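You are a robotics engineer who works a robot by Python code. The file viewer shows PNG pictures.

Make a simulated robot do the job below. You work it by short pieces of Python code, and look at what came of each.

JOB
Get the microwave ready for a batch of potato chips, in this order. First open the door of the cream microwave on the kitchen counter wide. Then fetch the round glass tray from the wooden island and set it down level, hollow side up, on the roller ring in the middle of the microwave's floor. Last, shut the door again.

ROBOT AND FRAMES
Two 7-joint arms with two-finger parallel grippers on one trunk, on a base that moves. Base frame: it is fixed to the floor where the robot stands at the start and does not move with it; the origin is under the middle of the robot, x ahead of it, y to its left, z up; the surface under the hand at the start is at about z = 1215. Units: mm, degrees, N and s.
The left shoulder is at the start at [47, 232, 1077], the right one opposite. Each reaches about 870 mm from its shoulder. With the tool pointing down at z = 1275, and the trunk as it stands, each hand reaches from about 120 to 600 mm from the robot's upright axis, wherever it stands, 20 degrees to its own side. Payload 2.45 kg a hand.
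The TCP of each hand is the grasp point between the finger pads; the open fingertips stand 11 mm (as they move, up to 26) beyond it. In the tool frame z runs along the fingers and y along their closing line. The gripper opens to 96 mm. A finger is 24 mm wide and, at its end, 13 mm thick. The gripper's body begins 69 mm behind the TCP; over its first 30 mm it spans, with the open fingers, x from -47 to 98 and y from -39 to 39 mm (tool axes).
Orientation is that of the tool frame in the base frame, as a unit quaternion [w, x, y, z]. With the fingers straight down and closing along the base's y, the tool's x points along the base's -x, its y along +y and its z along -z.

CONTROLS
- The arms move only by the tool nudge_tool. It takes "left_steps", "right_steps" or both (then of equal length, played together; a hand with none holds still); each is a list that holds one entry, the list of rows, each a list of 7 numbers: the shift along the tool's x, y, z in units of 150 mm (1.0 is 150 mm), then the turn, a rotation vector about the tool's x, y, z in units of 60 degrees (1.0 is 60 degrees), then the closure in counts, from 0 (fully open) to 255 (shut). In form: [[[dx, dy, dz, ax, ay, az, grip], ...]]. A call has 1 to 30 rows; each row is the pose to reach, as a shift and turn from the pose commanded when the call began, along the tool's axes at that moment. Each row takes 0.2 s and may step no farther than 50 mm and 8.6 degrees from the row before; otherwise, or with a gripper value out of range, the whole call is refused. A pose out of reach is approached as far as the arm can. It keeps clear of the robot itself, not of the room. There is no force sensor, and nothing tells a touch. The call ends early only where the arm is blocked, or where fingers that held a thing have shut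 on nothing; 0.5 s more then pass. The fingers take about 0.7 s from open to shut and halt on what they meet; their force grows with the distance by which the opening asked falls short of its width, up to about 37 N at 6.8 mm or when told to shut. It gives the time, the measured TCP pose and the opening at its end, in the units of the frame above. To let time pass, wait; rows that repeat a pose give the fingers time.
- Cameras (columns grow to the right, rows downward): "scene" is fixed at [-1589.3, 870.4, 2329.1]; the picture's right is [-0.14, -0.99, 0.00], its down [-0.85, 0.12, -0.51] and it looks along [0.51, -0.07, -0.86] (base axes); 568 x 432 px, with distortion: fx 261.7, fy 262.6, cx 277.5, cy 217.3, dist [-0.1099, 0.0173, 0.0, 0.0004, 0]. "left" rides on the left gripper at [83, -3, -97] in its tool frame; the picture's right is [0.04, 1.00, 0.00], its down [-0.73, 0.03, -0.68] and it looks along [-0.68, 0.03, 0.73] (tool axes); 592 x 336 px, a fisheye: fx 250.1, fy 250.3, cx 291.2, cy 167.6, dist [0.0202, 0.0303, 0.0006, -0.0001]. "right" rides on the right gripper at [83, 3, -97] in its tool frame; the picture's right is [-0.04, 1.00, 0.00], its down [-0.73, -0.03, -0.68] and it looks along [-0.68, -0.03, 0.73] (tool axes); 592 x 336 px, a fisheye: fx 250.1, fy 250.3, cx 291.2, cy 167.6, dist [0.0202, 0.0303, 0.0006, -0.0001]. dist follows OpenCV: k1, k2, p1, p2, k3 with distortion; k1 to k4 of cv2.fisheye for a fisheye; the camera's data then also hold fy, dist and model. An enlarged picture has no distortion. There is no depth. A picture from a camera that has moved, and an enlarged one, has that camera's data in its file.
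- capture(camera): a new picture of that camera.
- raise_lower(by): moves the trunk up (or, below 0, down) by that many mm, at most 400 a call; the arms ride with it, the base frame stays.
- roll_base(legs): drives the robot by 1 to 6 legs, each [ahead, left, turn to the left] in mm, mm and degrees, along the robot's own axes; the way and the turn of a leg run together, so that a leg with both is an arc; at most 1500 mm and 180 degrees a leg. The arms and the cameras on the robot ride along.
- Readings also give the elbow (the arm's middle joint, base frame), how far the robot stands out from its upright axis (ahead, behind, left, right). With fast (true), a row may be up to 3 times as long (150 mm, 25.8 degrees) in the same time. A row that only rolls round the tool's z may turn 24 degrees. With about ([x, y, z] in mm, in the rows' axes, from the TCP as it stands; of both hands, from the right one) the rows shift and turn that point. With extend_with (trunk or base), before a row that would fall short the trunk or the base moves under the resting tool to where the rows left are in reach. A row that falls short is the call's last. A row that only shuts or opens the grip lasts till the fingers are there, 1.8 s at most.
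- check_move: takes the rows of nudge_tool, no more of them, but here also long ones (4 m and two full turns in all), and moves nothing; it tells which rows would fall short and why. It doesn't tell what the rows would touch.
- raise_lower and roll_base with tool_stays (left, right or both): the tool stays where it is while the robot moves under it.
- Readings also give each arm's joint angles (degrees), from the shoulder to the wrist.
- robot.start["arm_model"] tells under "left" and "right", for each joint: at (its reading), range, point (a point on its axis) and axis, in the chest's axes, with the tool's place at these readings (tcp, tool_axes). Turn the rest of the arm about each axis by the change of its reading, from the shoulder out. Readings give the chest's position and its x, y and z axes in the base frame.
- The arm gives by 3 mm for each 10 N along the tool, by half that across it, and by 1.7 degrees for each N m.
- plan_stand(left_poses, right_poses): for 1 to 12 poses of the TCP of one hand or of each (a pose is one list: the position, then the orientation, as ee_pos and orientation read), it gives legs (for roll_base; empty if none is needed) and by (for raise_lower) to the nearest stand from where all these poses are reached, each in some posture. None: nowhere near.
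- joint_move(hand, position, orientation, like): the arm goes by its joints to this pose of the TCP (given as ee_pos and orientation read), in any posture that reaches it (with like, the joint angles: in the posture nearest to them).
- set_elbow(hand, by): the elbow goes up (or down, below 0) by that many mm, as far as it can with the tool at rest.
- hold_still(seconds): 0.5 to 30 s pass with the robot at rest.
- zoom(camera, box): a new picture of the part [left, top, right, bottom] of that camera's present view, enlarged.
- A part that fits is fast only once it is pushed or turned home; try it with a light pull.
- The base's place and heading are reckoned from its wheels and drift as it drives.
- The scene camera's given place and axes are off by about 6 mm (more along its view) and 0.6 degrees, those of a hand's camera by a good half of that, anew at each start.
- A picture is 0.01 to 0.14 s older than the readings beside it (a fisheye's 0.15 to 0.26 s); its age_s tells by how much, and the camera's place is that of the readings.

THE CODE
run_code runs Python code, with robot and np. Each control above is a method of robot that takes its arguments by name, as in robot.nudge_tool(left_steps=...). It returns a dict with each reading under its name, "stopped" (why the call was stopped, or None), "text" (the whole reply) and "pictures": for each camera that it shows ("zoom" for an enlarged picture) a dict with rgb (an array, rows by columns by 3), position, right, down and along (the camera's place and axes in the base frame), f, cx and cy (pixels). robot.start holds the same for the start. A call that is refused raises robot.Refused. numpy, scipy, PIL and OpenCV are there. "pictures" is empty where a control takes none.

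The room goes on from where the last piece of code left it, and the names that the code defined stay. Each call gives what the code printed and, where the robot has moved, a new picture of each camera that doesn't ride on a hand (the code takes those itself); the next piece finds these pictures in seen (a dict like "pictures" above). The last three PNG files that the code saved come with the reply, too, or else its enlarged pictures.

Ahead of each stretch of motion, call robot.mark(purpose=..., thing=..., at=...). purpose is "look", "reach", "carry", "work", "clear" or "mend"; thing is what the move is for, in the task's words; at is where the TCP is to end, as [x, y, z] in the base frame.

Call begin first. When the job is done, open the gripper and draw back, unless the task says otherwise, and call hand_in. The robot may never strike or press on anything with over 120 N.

Request:
begin()

```text
The code runs in /workdir/runs/start0.
time: 0.0
left_ee_pos: [409.2, 474.5, 1304.3]
left_orientation: [0.0, -0.001, 1.0, 0.0]
left_grip_width: 96.3
left_joint angles: [-3.8, 146.7, 15.7, 55.4, 140.6, -115.2, -7.9]
left_elbow: [132.5, 412.4, 1359.3]
right_ee_pos: [452.3, 33.9, 1253.9]
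right_orientation: [0.0, -0.001, 1.0, -0.002]
right_grip_width: 95.8
right_joint angles: [140.6, 0.8, -88.1, 54.4, -53.7, 115.0, -117.3]
right_elbow: [298.4, -207.7, 1312.5]
trunk travel left (down, up): [-247.0, 320.0]
robot x, y, heading: [4.2, 1.8, -0.1]
stands out: [502.0, 276.0, 545.0, 287.0]
chest position: [31.1, 2.7, 1079.1]
chest axes: [[0.9911, -0.0003, -0.133], [0.0, 1.0, -0.0026], [0.133, 0.0026, 0.9911]]
at 0 s; pictures: scene
```

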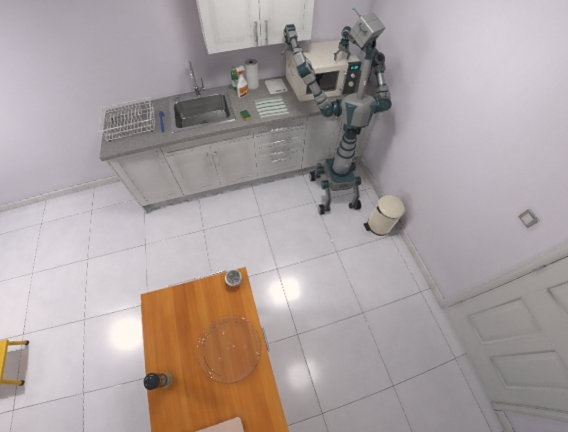

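```python
from PIL import Image
import cv2, json
s=robot.start
for k,v in s.items():
    if k not in('pictures',): print(k, v)
print({k:(v if k!='rgb' else v.shape) for k,v in s['pictures']['scene'].items()})
def save(p,name,scale=1):
    im=Image.fromarray(p['rgb'])
    if scale!=1: im=im.resize((int(im.width*scale),int(im.height*scale)),Image.LANCZOS)
    im.save(name)
z1=robot.zoom(camera='scene',box=[270,10,410,130])['pictures']['zoom']
print({k:(v if k!='rgb' else v.shape) for k,v in z1.items()})
save(z1,'z1.png')
L0=robot.capture(camera='left')['pictures']['left']; R0=robot.capture(camera='right')['pictures']['right']
print({k:(v if k!='rgb' else v.shape) for k,v in L0.items()})
save(L0,'l.png',2);save(R0,'r.png',2)
```

```text
stopped None
text time: 0.0
left_ee_pos: [409.2, 474.5, 1304.3]
left_orientation: [0.0, -0.001, 1.0, 0.0]
left_grip_width: 96.3
left_joint angles: [-3.8, 146.7, 15.7, 55.4, 140.6, -115.2, -7.9]
left_elbow: [132.5, 412.4, 1359.3]
right_ee_pos: [452.3, 33.9, 1253.9]
right_orientation: [0.0, -0.001, 1.0, -0.002]
right_grip_width: 95.8
right_joint angles: [140.6, 0.8, -88.1, 54.4, -53.7, 115.0, -117.3]
right_elbow: [298.4, -207.7, 1312.5]
trunk travel left (down, up): [-247.0, 320.0]
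robot x, y, heading: [4.2, 1.8, -0.1]
stands out: [502.0, 276.0, 545.0, 287.0]
chest position: [31.1, 2.7, 1079.1]
chest axes: [[0.9911, -0.0003, -0.133], [0.0, 1.0, -0.0026], [0.133, 0.0026, 0.9911]]
time 0.0
left_ee_pos [409.2, 474.5, 1304.3]
left_orientation [0.0, -0.001, 1.0, 0.0]
left_grip_width 96.3
left_joint angles [-3.8, 146.7, 15.7, 55.4, 140.6, -115.2, -7.9]
left_elbow [132.5, 412.4, 1359.3]
right_ee_pos [452.3, 33.9, 1253.9]
right_orientation [0.0, -0.001, 1.0, -0.002]
right_grip_width 95.8
right_joint angles [140.6, 0.8, -88.1, 54.4, -53.7, 115.0, -117.3]
right_elbow [298.4, -207.7, 1312.5]
trunk travel left (down, up) [-247.0, 320.0]
robot x, y, heading [4.2, 1.8, -0.1]
stands out [502.0, 276.0, 545.0, 287.0]
chest position [31.1, 2.7, 1079.1]
chest axes [[0.9911, -0.0003, -0.133], [0.0, 1.0, -0.0026], [0.133, 0.0026, 0.9911]]
arm_model {'left': {'at': [-3.81, 146.67, 15.75, 55.43, 140.61, -115.2, -7.94], 'range': [[-66.0, 170.0], [-23.0, 147.0], [-147.0, 147.0], [2.0, 144.0], [-164.0, 164.0], [-115.0, 115.0], [-172.0, 172.0]], 'point': [[15.5, 158.6, 1.2], [15.5, 229.6, 1.4], [20.8, 285.9, 87.4], [62.8, 410.5, 290.8], [131.4, 440.7, 365.6], [309.8, 467.4, 483.3], [317.4, 467.6, 428.8]], 'axis': [[0.0003, -1.0, -0.0026], [0.998, 0.0005, -0.0625], [-0.052, -0.5473, -0.8353], [0.2375, 0.8057, -0.5427], [-0.8283, -0.1239, -0.5465], [0.1385, -0.9903, 0.0146], [-0.1386, -0.0047, 0.9903]], 'slides': [False, False, False, False, False, False, False], 'tcp': [338.4, 468.4, 278.7], 'tool_axes': [[-0.9904, -0.001, -0.1386], [-0.0016, 1.0, 0.0046], [0.1386, 0.0047, -0.9903]]}, 'right': {'at': [140.63, 0.83, -88.12, 54.45, -53.72, 115.02, -117.29], 'range': [[-66.0, 170.0], [-23.0, 147.0], [-147.0, 147.0], [2.0, 144.0], [-164.0, 164.0], [-115.0, 115.0], [-172.0, 172.0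]], 'point': [[15.6, -164.2, 0.4], [15.6, -235.2, 0.2], [80.6, -236.9, 80.1], [231.8, -210.4, 267.4], [283.5, -147.0, 334.6], [359.6, 26.1, 437.7], [367.1, 26.3, 383.3]], 'axis': [[0.0003, -1.0, -0.0026], [0.7756, 0.0019, -0.6312], [0.6312, -0.0163, 0.7755], [-0.7755, -0.0348, 0.6304], [0.3534, 0.8035, 0.479], [-0.8807, 0.4585, -0.1193], [0.1364, 0.0042, -0.9906]], 'slides': [False, False, False, False, False, False, False], 'tcp': [387.8, 26.9, 233.1], 'tool_axes': [[-0.9907, 0.0, -0.1364], [-0.0006, 1.0, 0.0041], [0.1364, 0.0042, -0.9906]]}}
{'position': array([-1589.3,   870.4,  2329.1]), 'right': array([-0.1411, -0.99  ,  0.    ]), 'down': array([-0.8504,  0.1212, -0.512 ]), 'along': array([ 0.5069, -0.0722, -0.859 ]), 'f': 261.7, 'cx': 277.5, 'cy': 217.3, 'fy': 262.6, 'dist': array([-0.1099,  0.0173,  0.    ,  0.0004,  0.    ]), 'model': 'radial', 'age_s': 0.064, 'rgb': (432, 568, 3)}
{'position': array([-1589.3,   870.4,  2329.1]), 'right': array([-0.1411, -0.99  ,  0.    ]), 'down': array([-0.8504,  0.1212, -0.512 ]), 'along': array([ 0.5069, -0.0722, -0.859 ]), 'f': 805.4, 'cx': 70.6, 'cy': 705.1, 'age_s': 0.064, 'rgb': (434, 568, 3)}
{'position': array([ 326. ,  471.5, 1400.5]), 'right': array([-0.0415,  0.9992, -0.001 ]), 'down': array([0.7325, 0.031 , 0.6801]), 'along': array([ 0.6795,  0.0275, -0.7332]), 'f': 250.1, 'cx': 291.2, 'cy': 167.6, 'fy': 250.3, 'dist': array([ 0.0202,  0.0303,  0.0006, -0.0001]), 'model': 'fisheye', 'age_s': 0.198, 'rgb': (336, 592, 3)}
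at 0 s; pictures: z1.png, l.png, r.png
```

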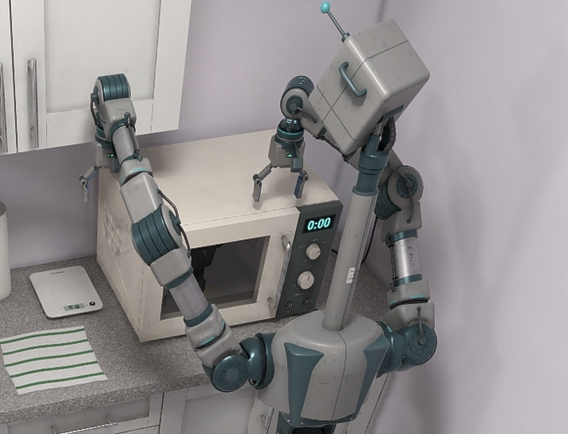

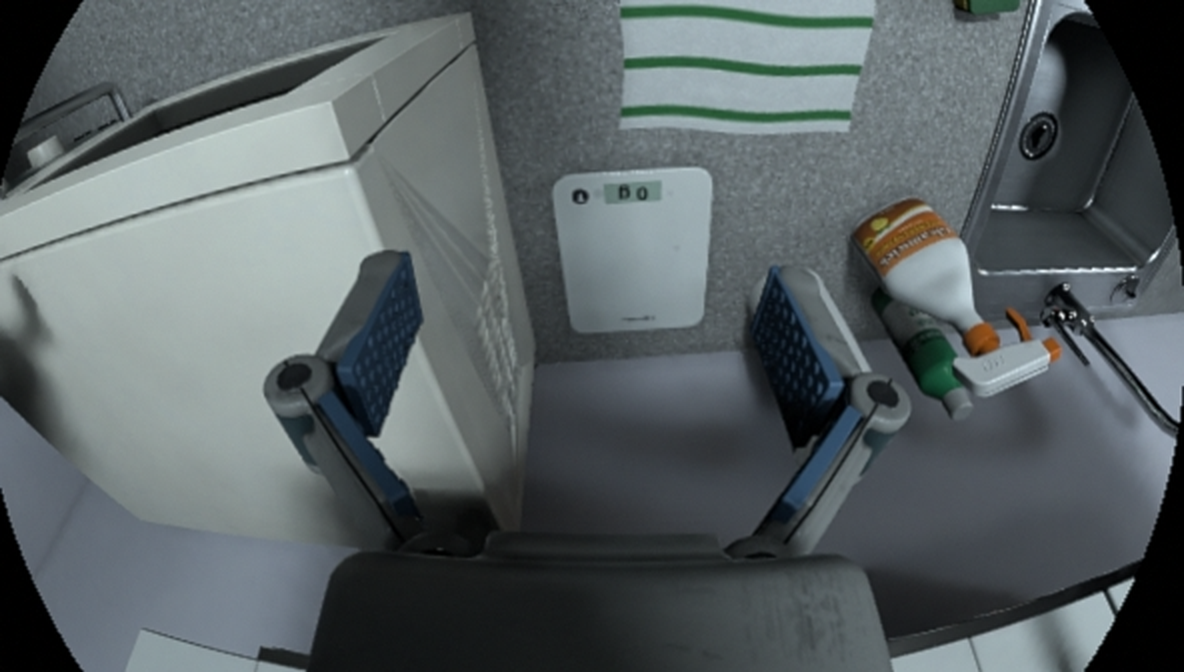

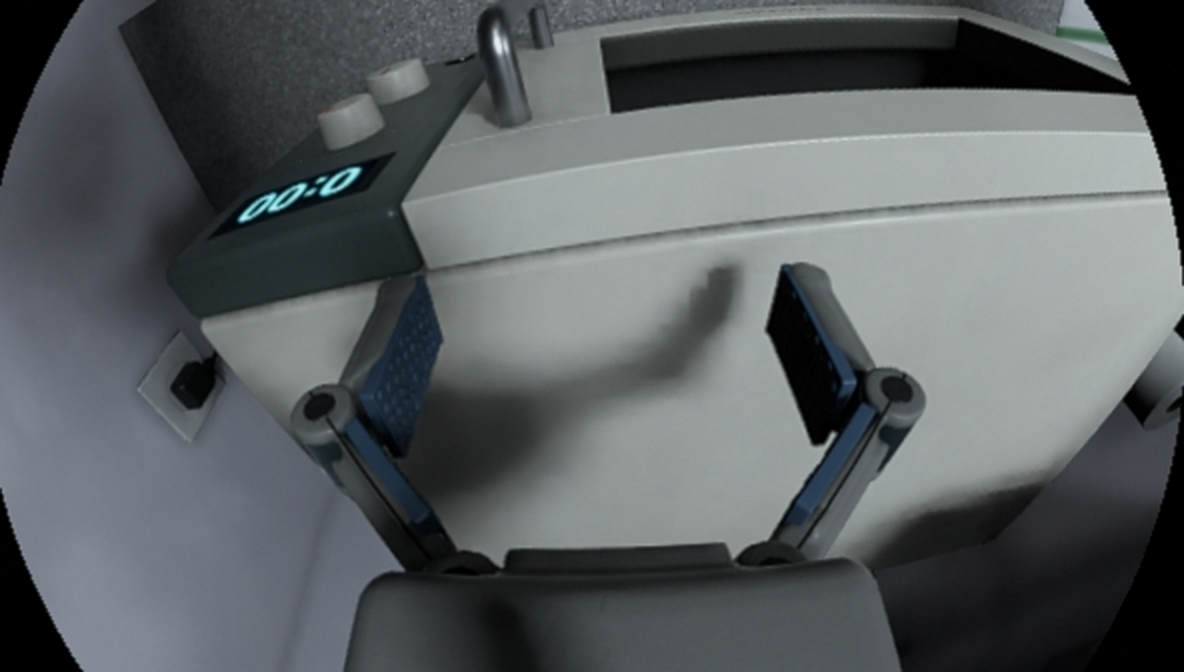

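```python
from scipy.spatial.transform import Rotation as Rot
def ray(p,u,v):
    f=p['f'];fy=p.get('fy',f)
    K=np.array([[f,0,p['cx']],[0,fy,p['cy']],[0,0,1.]])
    pt=np.array([[[u,v]]],float)
    if p.get('model')=='fisheye': x,y=cv2.fisheye.undistortPoints(pt,K,np.array(p['dist'],float))[0,0]
    elif p.get('model')=='radial': x,y=cv2.undistortPointsIter(pt,K,np.array(p['dist'],float),None,None,(3,100,1e-9))[0,0]
    else: x,y=(u-p['cx'])/f,(v-p['cy'])/fy
    d=x*np.array(p['right'])+y*np.array(p['down'])+np.array(p['along'])
    return np.array(p['position'],float),d/np.linalg.norm(d)
def onz(p,u,v,z):
    o,d=ray(p,u,v); return o+d*(z-o[2])/d[2]
def tri(*obs):
    A=np.zeros((3,3));b=np.zeros(3);rs=[ray(*o) for o in obs]
    for o,d in rs:
        M=np.eye(3)-np.outer(d,d);A+=M;b+=M@o
    X=np.linalg.solve(A,b)
    return X,[round(float(np.linalg.norm(np.cross(X-o,d))),1) for o,d in rs]
def proj(p,X):
    X=np.atleast_2d(np.array(X,float))-np.array(p['position'])
    c=np.stack([X@np.array(p['right']),X@np.array(p['down']),X@np.array(p['along'])],1)
    f=p['f'];fy=p.get('fy',f)
    K=np.array([[f,0,p['cx']],[0,fy,p['cy']],[0,0,1.]])
    if p.get('model')=='fisheye': r=cv2.fisheye.projectPoints(c[None],np.zeros(3),np.zeros(3),K,np.array(p['dist'],float))[0][0]
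    elif p.get('model')=='radial': r=cv2.projectPoints(c,np.zeros(3),np.zeros(3),K,np.array(p['dist'],float))[0][:,0]
    else: r=np.stack([f*c[:,0]/c[:,2]+p['cx'],fy*c[:,1]/c[:,2]+p['cy']],1)
    return r
np.set_printoptions(precision=2,suppress=True,linewidth=160)
def zoom(cam,box): return robot.zoom(camera=cam,box=box)['pictures']['zoom']
S0=s['pictures']['scene']
zm=zoom('scene',[280,35,375,107]); save(zm,'zm.png',2)
zt=zoom('scene',[180,310,280,386]); save(zt,'zt.png',2)
zb=zoom('scene',[270,120,440,250]); save(zb,'zb.png',2)
```

```text
at 0 s; pictures: zm.png, zt.png, zb.png
```

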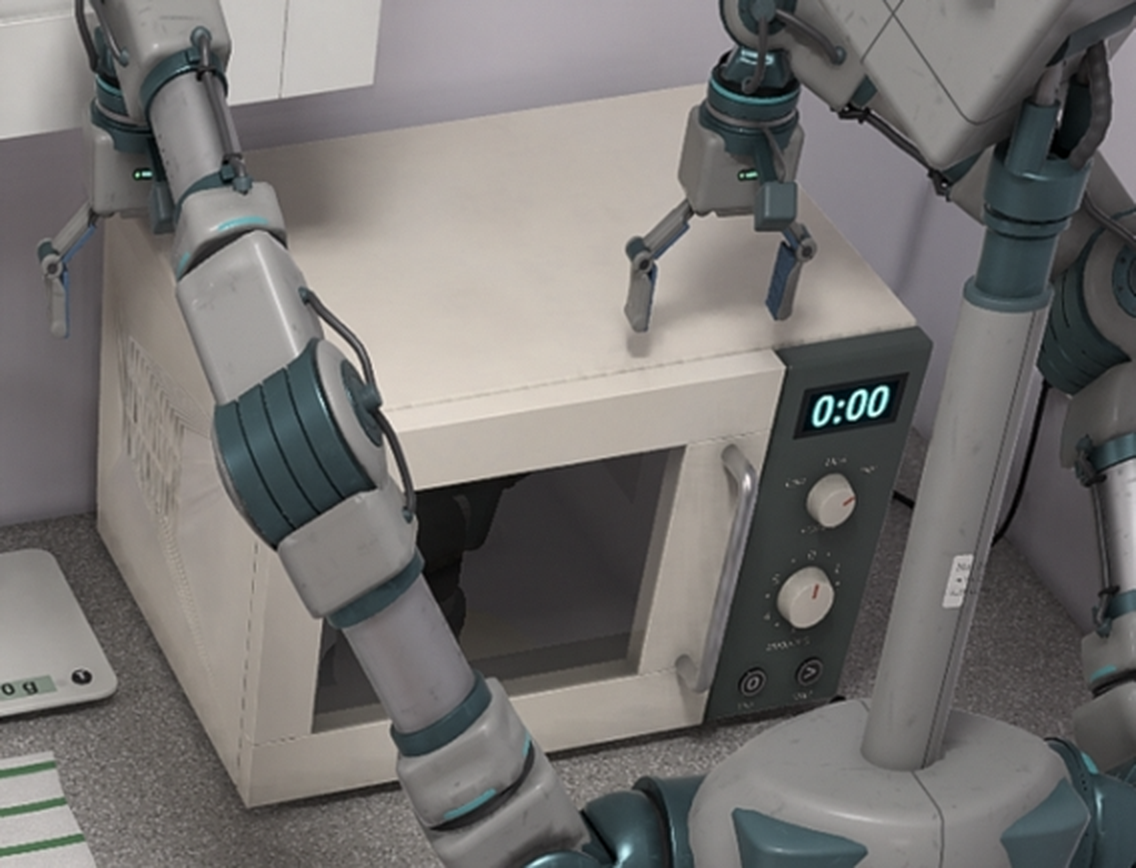

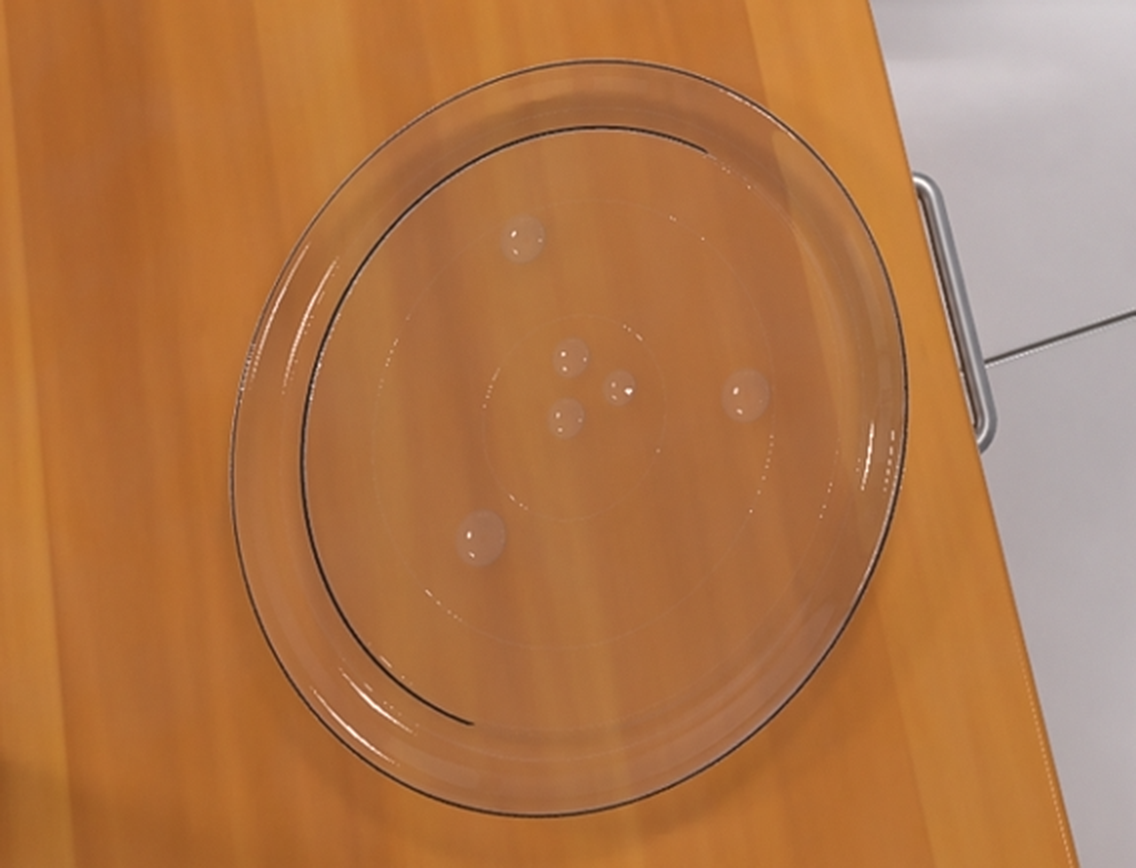

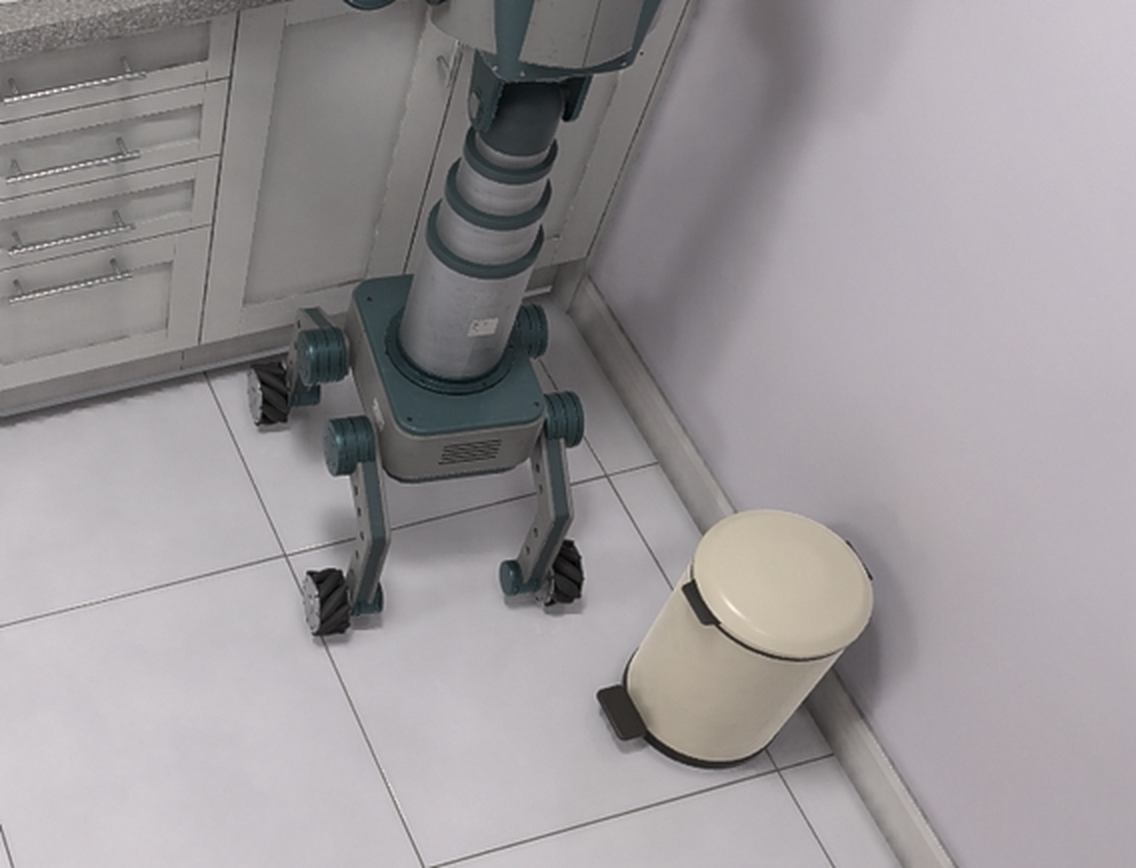

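```python
def h(u,v): return ((u-0.5)/2,(v-0.5)/2)
print('door top right front',tri((zm,*h(785,367)),(R0,*h(401,204))))
print('door top right back',tri((zm,*h(775,350)),(R0,*h(426,269))))
print('panel top right front',tri((zm,*h(932,343)),(R0,*h(167,272))))
print('door bottom left front',tri((zm,*h(248,807)),(L0,*h(470,13))))
print('handle top base',tri((zm,*h(731,455)),(R0,*h(514,120))))
print('handle bot base',tri((zm,*h(685,665)),(R0,*h(543,45)),))
print('window top right',tri((zm,*h(686,446)),(R0,*h(611,113))))
print('window bot right',tri((zm,*h(638,674)),(R0,*h(601,39))))
print('window bot left',tri((zm,*h(311,733)),(R0,*h(958,17)),(L0,*h(395,34))))
print('top back right',tri((zm,*h(700,87)),(L0,*h(140,519))))
print('door top left front', onz(L0,*h(332,101),1215),onz(L0,*h(353,160),1215))
for n,p in dict(wheelBL=(325,632),wheelBR=(565,603),wheelFL=(268,425),binbase1=(710,768),binbase2=(625,680),pedal=(600,692),pedal2=(615,738),wall1=(660,463),wall2=(835,755),kick=(205,372),t1=(286,555),t2=(608,476),t3=(780,770)).items(): print(n,onz(zb,*h(*p),0))
for zz in (850,900,950):
  print(zz)
  for n,p in dict(isl1=(141,294),isl2=(246,267),isl3=(289,431),isl4=(150,431),tray=(230,349),cup=(233,283),mill=(165,381),counterL=(101,160)).items(): print(n,onz(S0,*p,zz))
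zr=zoom('right',[180,0,340,90]); save(zr,'zr.png',2)
zi=zoom('scene',[110,250,330,432]); save(zi,'zi.png',2)
zl=zoom('left',[0,0,300,170]); save(zl,'zl.png',2)
```

```text
door top right front (array([ 439.48,  -16.59, 1208.84]), [7.8, 7.8])
door top right back (array([ 469.3 ,  -17.24, 1204.62]), [6.5, 6.5])
panel top right front (array([ 447.49, -126.51, 1216.85]), [4.9, 4.9])
door bottom left front (array([380.6 , 381.44, 920.99]), [9.5, 9.5])
handle top base (array([ 436.92,   12.28, 1144.42]), [6.7, 6.7])
handle bot base (array([434.31,  12.46, 974.48]), [6.5, 6.5])
window top right (array([ 433.36,   52.1 , 1154.8 ]), [6.3, 6.3])
window bot right (array([432.36,  53.21, 970.9 ]), [5.6, 5.6])
window bot left (array([387.07, 331.06, 978.77]), [11.6, 1.5, 10.7])
top back right (array([ 804.18,  -38.34, 1232.84]), [1.7, 1.7])
door top left front [ 376.79  374.98 1215.  ] [ 402.92  379.27 1215.  ]
wheelBL [-242.22  216.59    0.  ]
wheelBR [-243.24 -193.71    0.  ]
wheelFL [196.99 219.44   0.  ]
binbase1 [-573.8  -327.69    0.  ]
binbase2 [-400.6  -245.86    0.  ]
pedal [-416.49 -198.64    0.  ]
pedal2 [-501.11 -196.2     0.  ]
wall1 [  16.14 -447.26    0.  ]
wall2 [-579.63 -531.66    0.  ]
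kick [333.68 307.85   0.  ]
t1 [-82.51 247.6    0.  ]
t2 [   1.56 -347.55    0.  ]
t3 [-592.75 -435.7     0.  ]
850
isl1 [-1115.99  1603.54   850.  ]
isl2 [-1029.3    979.78   850.  ]
isl3 [-1869.18   856.52   850.  ]
isl4 [-1798.08  1513.21   850.  ]
tray [-1467.19  1102.38   850.  ]
cup [-1116.16  1062.78   850.  ]
mill [-1583.37  1442.23   850.  ]
counterL [  18.01 2085.21  850.  ]
900
isl1 [-1131.99  1578.75   900.  ]
isl2 [-1048.23   976.08   900.  ]
isl3 [-1859.72   856.99   900.  ]
isl4 [-1791.02  1491.48   900.  ]
tray [-1471.32  1094.54   900.  ]
cup [-1132.15  1056.28   900.  ]
mill [-1583.57  1422.9    900.  ]
counterL [ -36.33 2044.15  900.  ]
950
isl1 [-1147.99  1553.97   950.  ]
isl2 [-1067.16   972.38   950.  ]
isl3 [-1850.26   857.46   950.  ]
isl4 [-1783.96  1469.75   950.  ]
tray [-1475.45  1086.7    950.  ]
cup [-1148.15  1049.77   950.  ]
mill [-1583.77  1403.57   950.  ]
counterL [ -90.66 2003.08  950.  ]
at 0 s; pictures: zr.png, zi.png, zl.png
```

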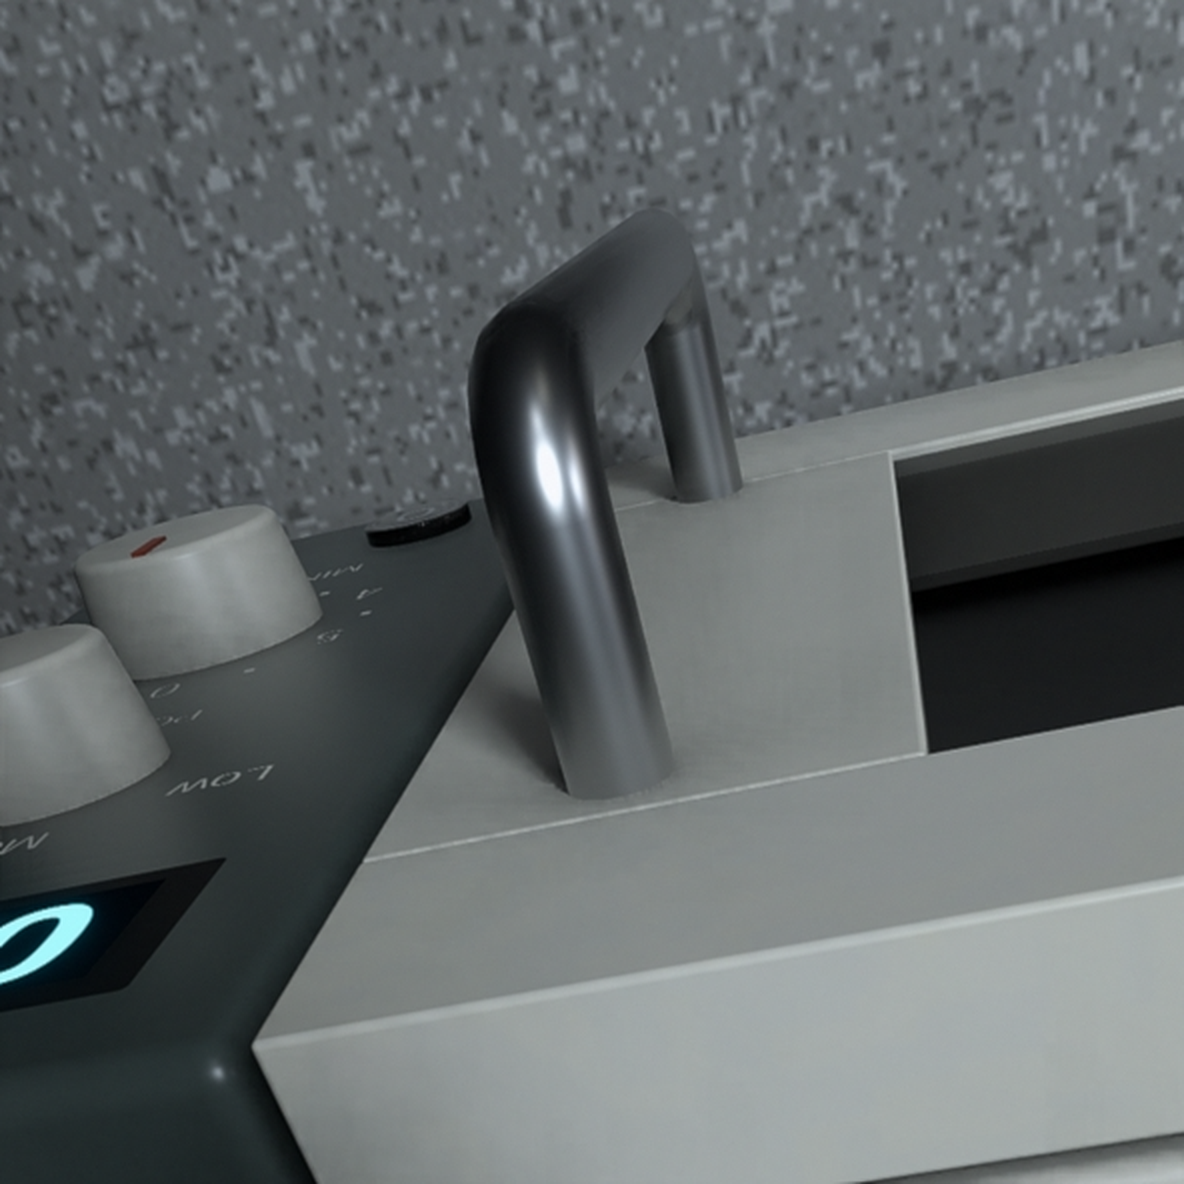

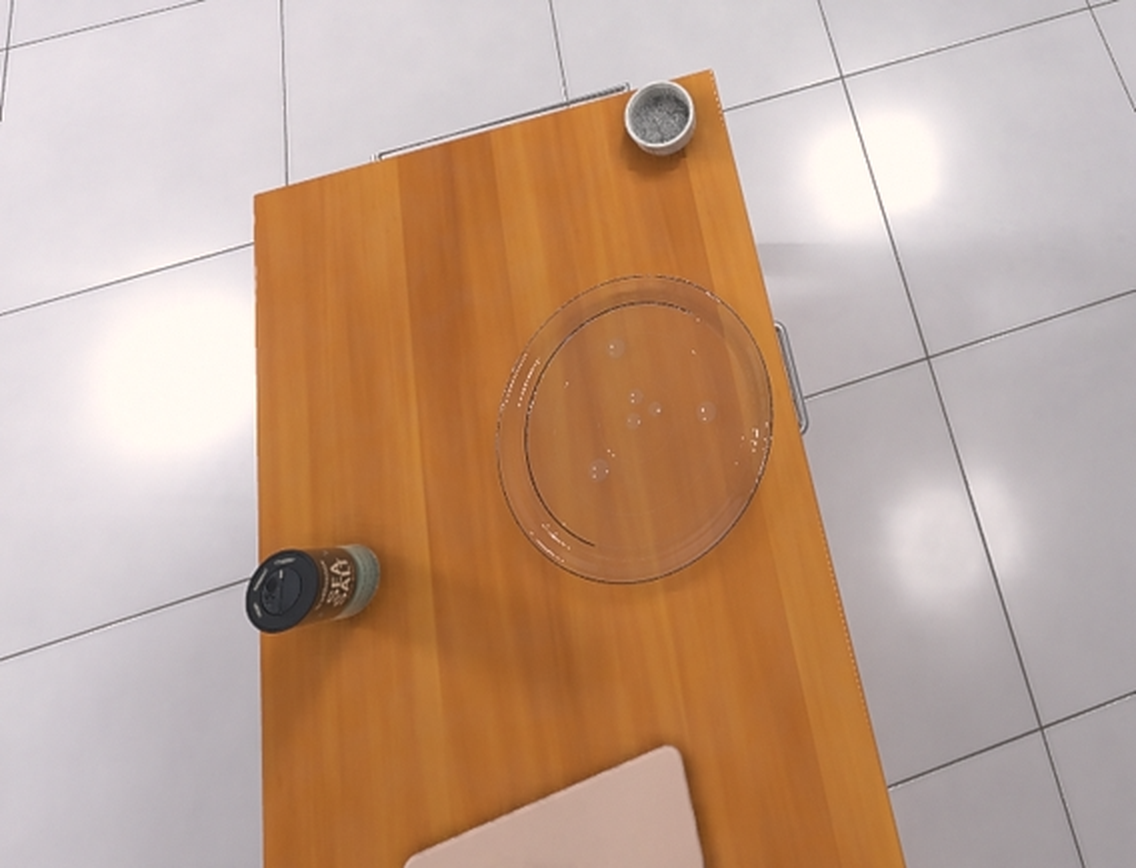

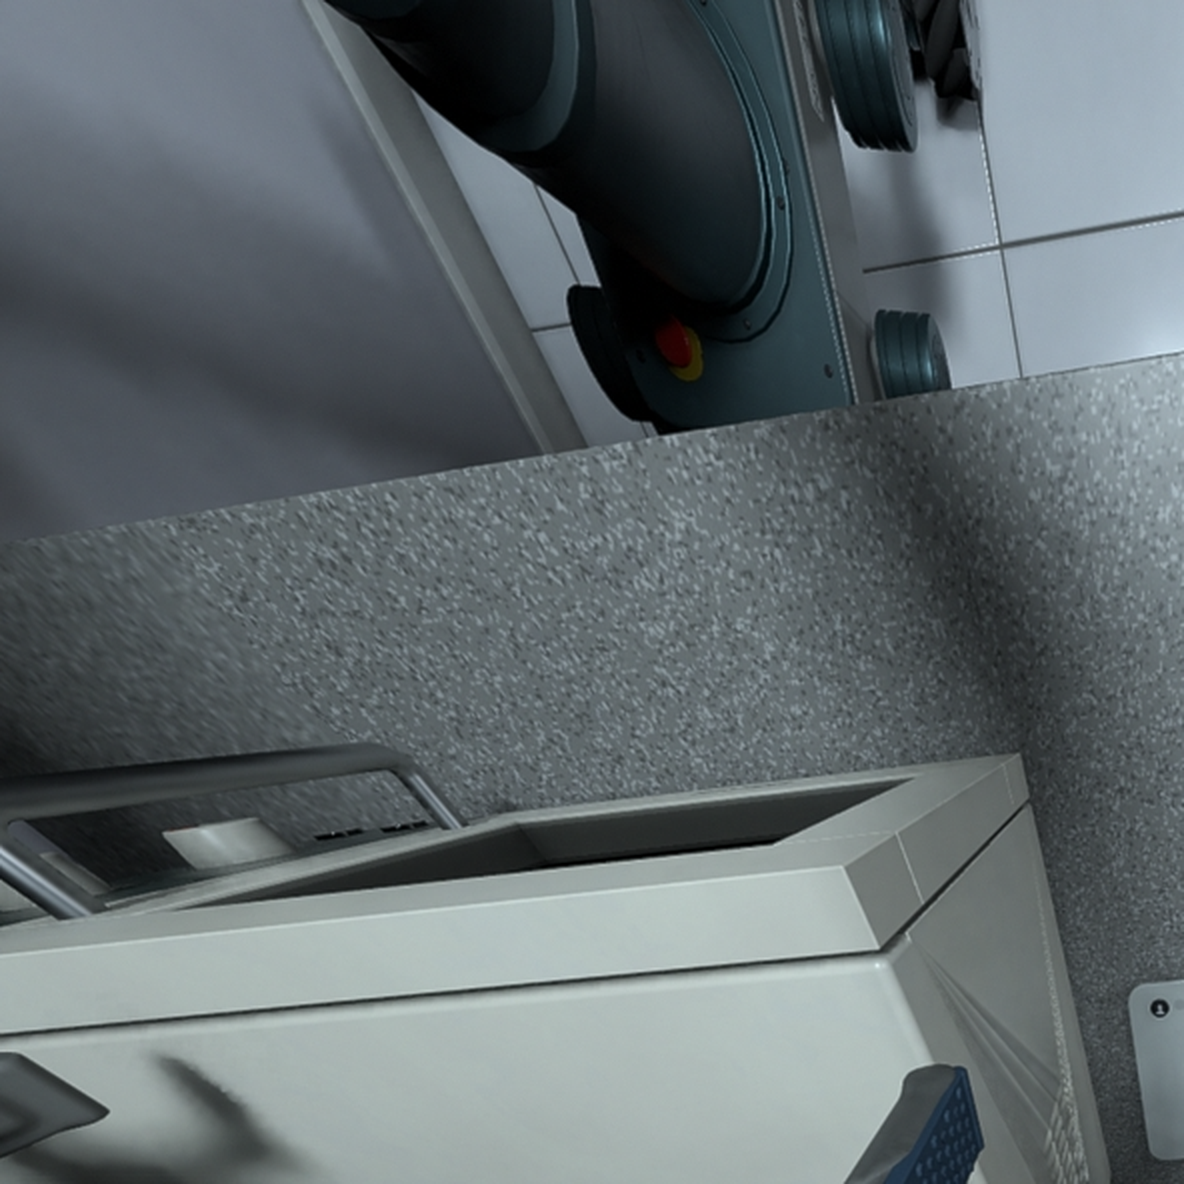

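```python
from scipy.optimize import least_squares
AM=s['arm_model']
def fk_chest(hand,q):
    m=AM[hand];R=np.eye(3);t=np.zeros(3);pts=[]
    for i in range(7):
        ax=np.array(m['axis'][i]);ax=ax/np.linalg.norm(ax);p=np.array(m['point'][i])
        pts.append(R@p+t)
        Ri=Rot.from_rotvec(ax*np.radians(q[i]-m['at'][i])).as_matrix()
        t=R@(p-Ri@p)+t;R=R@Ri
    return R@np.array(m['tcp'])+t,R@np.array(m['tool_axes']).T,np.array(pts)
def fk(hand,q,ch):
    cp,cR=ch;p,R,pts=fk_chest(hand,q)
    return cR@p+cp,cR@R,pts@cR.T+cp
def chest(r): return np.array(r['chest position']),np.array(r['chest axes']).T
for hd in('left','right'):
    print(fk(hd,s[hd+'_joint angles'],chest(s))[0])
    print(fk_chest(hd,[0]*7))
    print(fk_chest(hd,[0,0,0,90,0,0,0])[:2])
TH=np.radians(8.2)
def Rz(d): return Rot.from_euler('z',d,degrees=True).as_matrix()
RM=Rz(8.2)
room=lambda p: RM.T@np.array(p,float)
base=lambda p: RM@np.array(p,float)
for zz in (900,910): print('counter edge',[room(onz(zl,*h(*p),zz)) for p in [(0,541),(660,435),(1183,352)]])
print('cab',room(onz(zm,*h(373,84),1400)),room(onz(zm,*h(373,84),1450)))
print('cab tri',tri((zm,*h(373,84)),(L0,*h(141,629))))
print('tile', onz(zl,*h(1001,246),0), onz(zb,*h(286,555),0))
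for n,o in dict(hb=[(zl,*h(456,826)),(zr,*h(708,492))],ht=[(zl,*h(82,911)),(zr,*h(618,778))],wbr=[(zl,*h(516,824)),(zr,*h(893,456))],wbl=[(zl,*h(921,778)),(R0,*h(958,17))]).items():
    X,e=tri(*o);print(n,X,room(X),e)
print(room(onz(zl,*h(843,866),1213)),room(onz(zl,*h(879,949),1213)),room(onz(zl,*h(0,953),1213)),room(onz(zr,*h(254,1046),1213)),room(onz(zr,*h(1183,879),1213)))
```

```text
[ 403.48  471.9  1309.25]
(array([  18.85,  231.92, -865.22]), array([[-1., -0.,  0.],
       [-0.,  1.,  0.],
       [-0.,  0., -1.]]), array([[  15.5 ,  158.6 ,    1.2 ],
       [  15.5 ,  229.6 ,    1.4 ],
       [  15.85,  229.91, -101.52],
       [  47.21,  230.56, -341.68],
       [  17.22,  230.78, -443.24],
       [  18.08,  231.36, -658.63],
       [  18.26,  231.45, -713.65]]))
(array([ 570.75,  230.77, -370.04]), array([[ 0., -0.,  1.],
       [ 0.,  1.,  0.],
       [-1.,  0.,  0.]]))
[ 446.51   30.39 1258.38]
(array([  19.23, -232.98, -866.32]), array([[-1., -0.,  0.],
       [-0.,  1.,  0.],
       [-0.,  0., -1.]]), array([[  15.6 , -164.2 ,    0.4 ],
       [  15.63, -235.2 ,    0.24],
       [  16.06, -234.95, -102.77],
       [  47.46, -234.23, -342.89],
       [  17.44, -234.04, -444.42],
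       [  18.36, -233.51, -659.79],
       [  18.61, -233.34, -714.7 ]]))
(array([ 570.88, -234.15, -371.12]), array([[ 0., -0.,  1.],
       [ 0.,  1.,  0.],
       [-1.,  0.,  0.]]))
counter edge [array([ 265.  , -281.87,  900.  ]), array([269.37, 148.64, 900.  ]), array([272.66, 442.88, 900.  ])]
counter edge [array([ 267.49, -267.85,  910.  ]), array([271.78, 154.07, 910.  ]), array([275.  , 442.43, 910.  ])]
cab [ 519.45  250.08 1400.  ] [ 413.53  295.18 1450.  ]
cab tri (array([ 501.24,  313.57, 1386.12]), [3.7, 3.7])
tile [-80.51 232.23   0.  ] [-82.51 247.6    0.  ]
hb [428.67   8.46 987.87] [425.49 -52.76 987.87] [2.6, 2.6]
ht [ 428.23    8.26 1156.48] [ 425.03  -52.9  1156.48] [3.3, 3.3]
wbr [425.39  46.55 985.34] [427.68 -14.6  985.34] [1.6, 1.6]
wbl [386.38 322.38 987.72] [428.41 263.98 987.72] [0.4, 0.4]
[ 427.01  315.74 1213.  ] [ 453.09  315.14 1213.  ] [ 423.46    9.64 1213.  ] [ 429.54  -84.82 1213.  ] [ 429.49    6.27 1213.  ]
at 0 s; pictures: none, as the robot has not moved
```

```python
def circ(P):
    P=np.array(P)[:,:2];A=np.c_[2*P,np.ones(len(P))];c=np.linalg.lstsq(A,(P**2).sum(1),rcond=None)[0]
    r=np.sqrt(c[2]+c[0]**2+c[1]**2);return c[:2],r,np.linalg.norm(P-c[:2],axis=1)-r
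outer=[(610,60),(907,390),(540,817),(230,490),(400,131),(800,141),(800,688),(300,702)]
inner=[(600,127),(303,470),(472,724),(708,152),(400,222),(350,627)]
for zz in (900,930,960):
    print(zz,circ([room(onz(zt,*h(*p),zz)) for p in outer]),circ([room(onz(zt,*h(*p),zz)) for p in inner])[:2])
    print([room(onz(zt,*h(*p),zz)) for p in [(868,0),(1075,867),(586,387)]])
    print([room(onz(zi,*h(*p),zz)) for p in [(712,69),(255,194),(660,120)]])
def ik(hand,p,R,ch,q0,w=0.02,qpref=None):
    lo,hi=np.array(AM[hand]['range']).T
    q0=np.clip(np.array(q0,float),lo+.5,hi-.5);qp=q0 if qpref is None else np.array(qpref,float)
    def f(q):
        P,Q,_=fk(hand,q,ch)
        return np.r_[P-p,200*Rot.from_matrix(Q.T@R).as_rotvec(),w*(q-qp)]
    r=least_squares(f,q0,bounds=(lo,hi));return r.x,np.linalg.norm(r.fun[:6])
def chest_at(a,b,hd,dz=0):
    return Rz(hd)@np.array([27,1,1079+dz])+np.array([a,b,0]),Rz(hd)@chest(s)[1]
CAMUP=np.array([[0,0,1],[0,-1,0],[1,0,0.]]).T
CAMDN=np.array([[0,0,-1],[0,1,0],[1,0,0.]]).T
Hh=np.array([445,314,0]);Hb=np.array([389,-53,1075.])
for (a0,b0,dz) in [(-220,100,0),(-220,100,150),(-260,130,0)]:
  for nm,R0_,q0 in[('up',CAMUP,[60,0,0,40,90,0,90]),('dn',CAMDN,[60,0,0,40,90,0,-90])]:
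    print(a0,b0,dz,nm);ch=chest_at(a0,b0,0,dz);q=q0
    for th in range(0,111,10):
        p=Hh+Rz(-th)@(Hb-Hh);q,e=ik('left',p,Rz(-th)@R0_,ch,q)
        if th%20==0: print(th,p.round(),q.round(),round(e,1),fk('left',q,ch)[2][3].round())
```

```text
900 (array([-1293.74,  1299.32]), np.float64(161.4421847045053), array([ 0.38,  0.42, -0.46, -0.23, -0.16, -0.51, -0.03,  0.57])) (array([-1295.63,  1295.73]), np.float64(130.21840406939629))
[array([-1148.2 ,  1115.84,   900.  ]), array([-1534.25,  1116.69,   900.  ]), array([-1284.07,  1289.67,   900.  ])]
[array([-895.91, 1116.79,  900.  ]), array([-895.22, 1726.52,  900.  ]), array([-946.64, 1200.13,  900.  ])]
930 (array([-1297.  ,  1294.89]), np.float64(158.05315276753367), array([ 0.37,  0.41, -0.45, -0.22, -0.15, -0.5 , -0.03,  0.56])) (array([-1298.85,  1291.37]), np.float64(127.48482900670881))
[array([-1154.51,  1115.26,   930.  ]), array([-1532.46,  1116.09,   930.  ]), array([-1287.53,  1285.44,   930.  ])]
[array([-907.52, 1116.19,  930.  ]), array([-906.84, 1713.12,  930.  ]), array([-957.18, 1197.78,  930.  ])]
960 (array([-1300.25,  1290.45]), np.float64(154.6641208305495), array([ 0.36,  0.4 , -0.44, -0.22, -0.15, -0.49, -0.03,  0.55])) (array([-1302.06,  1287.02]), np.float64(124.75125394401697))
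[array([-1160.83,  1114.68,   960.  ]), array([-1530.67,  1115.49,   960.  ]), array([-1290.99,  1281.21,   960.  ])]
[array([-919.13, 1115.59,  960.  ]), array([-918.46, 1699.72,  960.  ]), array([-967.72, 1195.43,  960.  ])]
-220 100 0 up
0 [ 389.  -53. 1075.] [ 55. -23. -46.  86. 134.  72.  47.] 0.0 [ 65. 176. 888.]
20 [ 267.  -12. 1075.] [ 45.  -9. -51. 123. 154.  78.  32.] 0.0 [ 42. 252. 824.]
40 [ 166.   69. 1075.] [ 158.    1. -147.  144.  164.   76.  167.] 38.4 [  16.  320. 1363.]
60 [  99.  179. 1075.] [ 78.  78. -70. 144. 152.  -8. 116.] 61.6 [ -79.  660. 1054.]
80 [  74.  305. 1075.] [ -7.  55.  34. 141. 141. -57. 134.] 0.0 [-199.  622.  894.]
100 [  93.  433. 1075.] [  8.  61.  25. 109. 159. -94. 121.] 0.0 [-150.  636.  921.]
-220 100 0 dn
0 [ 389.  -53. 1075.] [  55.  -23.  -46.   86.  134.   72. -133.] 0.0 [ 65. 176. 888.]
20 [ 267.  -12. 1075.] [  45.   -9.  -51.  123.  154.   78. -148.] 0.0 [ 42. 252. 824.]
40 [ 166.   69. 1075.] [ 158.    1. -147.  144.  164.   76.  -13.] 38.4 [  16.  320. 1363.]
60 [  99.  179. 1075.] [ 148.   70. -147.  144.   69.   18.   23.] 61.8 [ -75.  648. 1163.]
80 [  74.  305. 1075.] [ 111.  105. -102.  141.   -5.   44.   95.] 0.0 [-236.  669. 1057.]
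100 [  93.  433. 1075.] [ 111.   97. -103.  109.   -1.   88.   91.] 0.0 [-187.  675. 1069.]
-220 100 150 up
0 [ 389.  -53. 1075.] [ 36. -23. -44.  79. 115.  55.  59.] 0.0 [-10. 177. 969.]
20 [ 267.  -12. 1075.] [ 25.  -2. -54. 116. 139.  54.  42.] 0.0 [-58. 295. 907.]
40 [ 166.   69. 1075.] [ 21.  28. -55. 142. 161.  46.  41.] 0.0 [-84. 467. 926.]
60 [  99.  179. 1075.] [  7.  64. -35. 144. 160.  -2.  67.] 21.3 [-155.  633. 1063.]
80 [  74.  305. 1075.] [-40.  70.  24. 133. 160. -47.  78.] 0.0 [-237.  657. 1136.]
100 [  93.  433. 1075.] [-15.  76.   9. 103. 164. -89.  79.] 0.0 [-180.  665. 1144.]
-220 100 150 dn
0 [ 389.  -53. 1075.] [  36.  -23.  -44.   79.  115.   55. -121.] 0.0 [-10. 177. 969.]
20 [ 267.  -12. 1075.] [  25.   -2.  -54.  116.  139.   54. -138.] 0.0 [-58. 295. 907.]
40 [ 166.   69. 1075.] [  22.   28.  -55.  142.  161.   46. -139.] 0.0 [-84. 467. 926.]
60 [  99.  179. 1075.] [   7.   64.  -35.  144.  160.   -2. -113.] 21.4 [-155.  633. 1063.]
80 [  74.  305. 1075.] [ -40.   70.   24.  133.  160.  -47. -102.] 0.0 [-237.  657. 1135.]
100 [  93.  433. 1075.] [ -15.   76.    9.  103.  164.  -89. -101.] 0.0 [-180.  665. 1144.]
-260 130 0 up
0 [ 389.  -53. 1075.] [ 67. -23. -51.  70. 140.  71.  58.] 0.0 [ 56. 205. 938.]
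20 [ 267.  -12. 1075.] [ 55.  -7. -55. 112. 158.  75.  43.] 0.0 [ 45. 296. 864.]
40 [ 166.   69. 1075.] [ 157.   -0. -147.  141.  164.   75.  168.] 19.8 [ -22.  342. 1361.]
60 [  99.  179. 1075.] [ 119.   67. -115.  144.  132.   13.  140.] 36.2 [ -64.  665. 1126.]
80 [  74.  305. 1075.] [  0.  70.  17. 138. 148. -43. 122.] 0.0 [-202.  685.  963.]
100 [  93.  433. 1075.] [ 18.  67.   7. 107. 161. -86. 114.] 0.0 [-163.  679.  957.]
-260 130 0 dn
0 [ 389.  -53. 1075.] [  67.  -23.  -51.   70.  140.   71. -122.] 0.0 [ 56. 205. 938.]
20 [ 267.  -12. 1075.] [  55.   -7.  -55.  112.  158.   75. -137.] 0.0 [ 45. 296. 864.]
40 [ 166.   69. 1075.] [ 157.   -0. -147.  141.  164.   75.  -12.] 19.9 [ -22.  341. 1361.]
60 [  99.  179. 1075.] [ 119.   67. -115.  144.  132.   12.  -40.] 36.3 [ -64.  665. 1126.]
80 [  74.  305. 1075.] [ 142.   96. -133.  138.   -7.   37.   97.] 0.0 [-212.  704. 1053.]
100 [  93.  433. 1075.] [ 141.   89. -134.  107.    1.   82.   89.] 0.0 [-182.  703. 1082.]
at 0 s; pictures: none, as the robot has not moved
```

```python
def Ry(d): return Rot.from_euler('y',d,degrees=True).as_matrix()
def Rx(d): return Rot.from_euler('x',d,degrees=True).as_matrix()
def ikm(hand,p,R,ch,q0):
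    lo,hi=np.array(AM[hand]['range']).T;mid=(lo+hi)/2;hw=(hi-lo)/2
    q0=np.clip(np.array(q0,float),lo+.5,hi-.5)
    def f(q):
        P,Q,pts=fk(hand,q,ch)
        return np.r_[P-p,200*Rot.from_matrix(Q.T@R).as_rotvec(),3*((q-mid)/hw)**3,0.004*(pts[3][2]-ch[0][2]+345),0.005*(q-q0)]
    r=least_squares(f,q0,bounds=(lo,hi),max_nfev=60);return r.x,np.linalg.norm(r.fun[:6]),np.min(np.minimum(r.x-lo,hi-r.x))
for (hand,a0,b0,hd,dz,yo) in [('left',-300,200,-15,0,-15),('left',-330,250,-25,0,-20),('left',-330,200,-15,0,-20),('left',-300,130,0,0,-15),('right',-300,450,0,0,10),('right',-250,550,-25,0,0)]:
    print(hand,a0,b0,hd,dz,yo);ch=chest_at(a0,b0,hd,dz);q=[60,10,0,50,90,0,90]
    for th in range(0,101,10):
        p=Hh+Rz(-th)@(Hb-Hh);q,e,mg=ikm(hand,p,Rz(-th+yo)@CAMUP,ch,q)
        if th%20==0: print('  ',th,p.round(),q.round(),round(e,1),round(mg),fk(hand,q,ch)[2][3].round())
```

```text
left -300 200 -15 0 -15
   0 [ 389.  -53. 1075.] [ 67. -10. -43.  73. 149.  60.  53.] 0.0 13 [ 71. 257. 929.]
   20 [ 267.  -12. 1075.] [ 39. -20. -25. 110. 164.  58.   6.] 6.3 0 [-48. 236. 823.]
   40 [ 166.   69. 1075.] [ 140.   28. -135.  136.  164.   59.  138.] 0.5 0 [  76.  487. 1271.]
   60 [  99.  179. 1075.] [ 115.   74. -109.  144.  143.    9.  127.] 11.2 0 [   1.  691. 1105.]
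   80 [  74.  305. 1075.] [  8.  52.  21. 135. 133. -60. 139.] 0.1 9 [-97. 670. 874.]
   100 [  93.  433. 1075.] [ 15.  54.  24. 109. 154. -96. 128.] 0.0 10 [-74. 673. 891.]
left -330 250 -25 0 -20
   0 [ 389.  -53. 1075.] [ 67.  -6. -32.  70. 148.  53.  48.] 0.0 16 [ 61. 265. 926.]
   20 [ 267.  -12. 1075.] [ 43. -17. -17. 107. 164.  55.   6.] 15.1 0 [-49. 251. 830.]
   40 [ 166.   69. 1075.] [ 134.   39. -132.  133.  164.   52.  130.] 0.4 0 [ 104.  523. 1229.]
   60 [  99.  179. 1075.] [ 121.   77. -116.  144.  151.   12.  120.] 0.3 0 [  34.  698. 1106.]
   80 [  74.  305. 1075.] [ 143.  104. -130.  135.  164.  -42.  106.] 0.2 0 [ -78.  760. 1019.]
   100 [  93.  433. 1075.] [ 168.  113. -142.  111.  164.  -89.  113.] 0.3 0 [-71. 741. 961.]
left -330 200 -15 0 -20
   0 [ 389.  -53. 1075.] [ 69.  -9. -40.  69. 154.  51.  50.] 0.1 10 [ 49. 265. 937.]
   20 [ 267.  -12. 1075.] [ 49.  -5. -35. 105. 164.  54.  29.] 28.2 0 [ -6. 305. 838.]
   40 [ 166.   69. 1075.] [ 121.   43. -117.  130.  164.   41.  119.] 0.2 0 [  71.  551. 1173.]
   60 [  99.  179. 1075.] [ 94.  73. -87. 138. 131.  -1. 139.] 0.1 6 [ -24.  688. 1072.]
   80 [  74.  305. 1075.] [ 19.  49.  13. 126. 134. -67. 137.] 0.0 18 [-89. 648. 870.]
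   100 [  93.  433. 1075.] [  26.   55.   13.  100.  155. -101.  126.] 0.0 9 [-68. 664. 907.]
left -300 130 0 0 -15
   0 [ 389.  -53. 1075.] [ 71. -14. -52.  71. 157.  54.  56.] 0.1 7 [ 43. 253. 948.]
   20 [ 267.  -12. 1075.] [ 50.  -7. -47. 107. 164.  55.  34.] 28.7 0 [-14. 297. 842.]
   40 [ 166.   69. 1075.] [ 117.   37. -111.  131.  164.   39.  118.] 0.1 0 [  22.  542. 1165.]
   60 [  99.  179. 1075.] [ 80.  66. -71. 136. 127.  -9. 141.] 0.1 8 [ -95.  662. 1037.]
   80 [  74.  305. 1075.] [ 31.  46.   1. 121. 135. -73. 135.] 0.0 23 [-133.  606.  870.]
   100 [  93.  433. 1075.] [  45.   51.   -8.   90.  155. -106.  123.] 0.1 9 [-100.  626.  924.]
right -300 450 0 0 10
   0 [ 389.  -53. 1075.] [ 58.  16.  35.  82.  46. -68. 134.] 0.0 38 [ 10. 104. 892.]
   20 [ 267.  -12. 1075.] [ 48.  -2.  40. 122.  20. -75. 147.] 0.0 21 [-17. 211. 831.]
   40 [ 166.   69. 1075.] [ 33. -12.  16. 144. -22. -71. 168.] 13.4 0 [-84. 282. 788.]
   60 [  99.  179. 1075.] [ 34. -23. -20. 144. -78. -86. 172.] 45.1 0 [-94. 359. 811.]
   80 [  74.  305. 1075.] [  45.  -16.  -49.  128. -110. -115.  172.] 72.5 0 [-43. 330. 833.]
   100 [  93.  433. 1075.] [  47.  -23.  -52.  100. -129. -115.  172.] 122.2 0 [-48. 372. 854.]
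right -250 550 -25 0 0
   0 [ 389.  -53. 1075.] [ 71.  14.  -1.  53.  63. -42. 133.] 0.1 37 [-62. 114. 957.]
   20 [ 267.  -12. 1075.] [ 51.  -7.  19. 102.  16. -58. 154.] 0.0 16 [-65. 238. 851.]
   40 [ 166.   69. 1075.] [ 36. -17.   4. 129. -21. -64. 172.] 0.1 0 [-101.  328.  804.]
   60 [  99.  179. 1075.] [ 28. -23. -21. 142. -57. -77. 172.] 47.3 0 [-125.  392.  796.]
   80 [  74.  305. 1075.] [  45.  -21.  -52.  127.  -99. -115.  172.] 85.6 0 [-64. 367. 842.]
   100 [  93.  433. 1075.] [  45.  -23.  -65.  104. -122. -115.  172.] 127.0 0 [-64. 381. 845.]
at 0 s; pictures: none, as the robot has not moved
```

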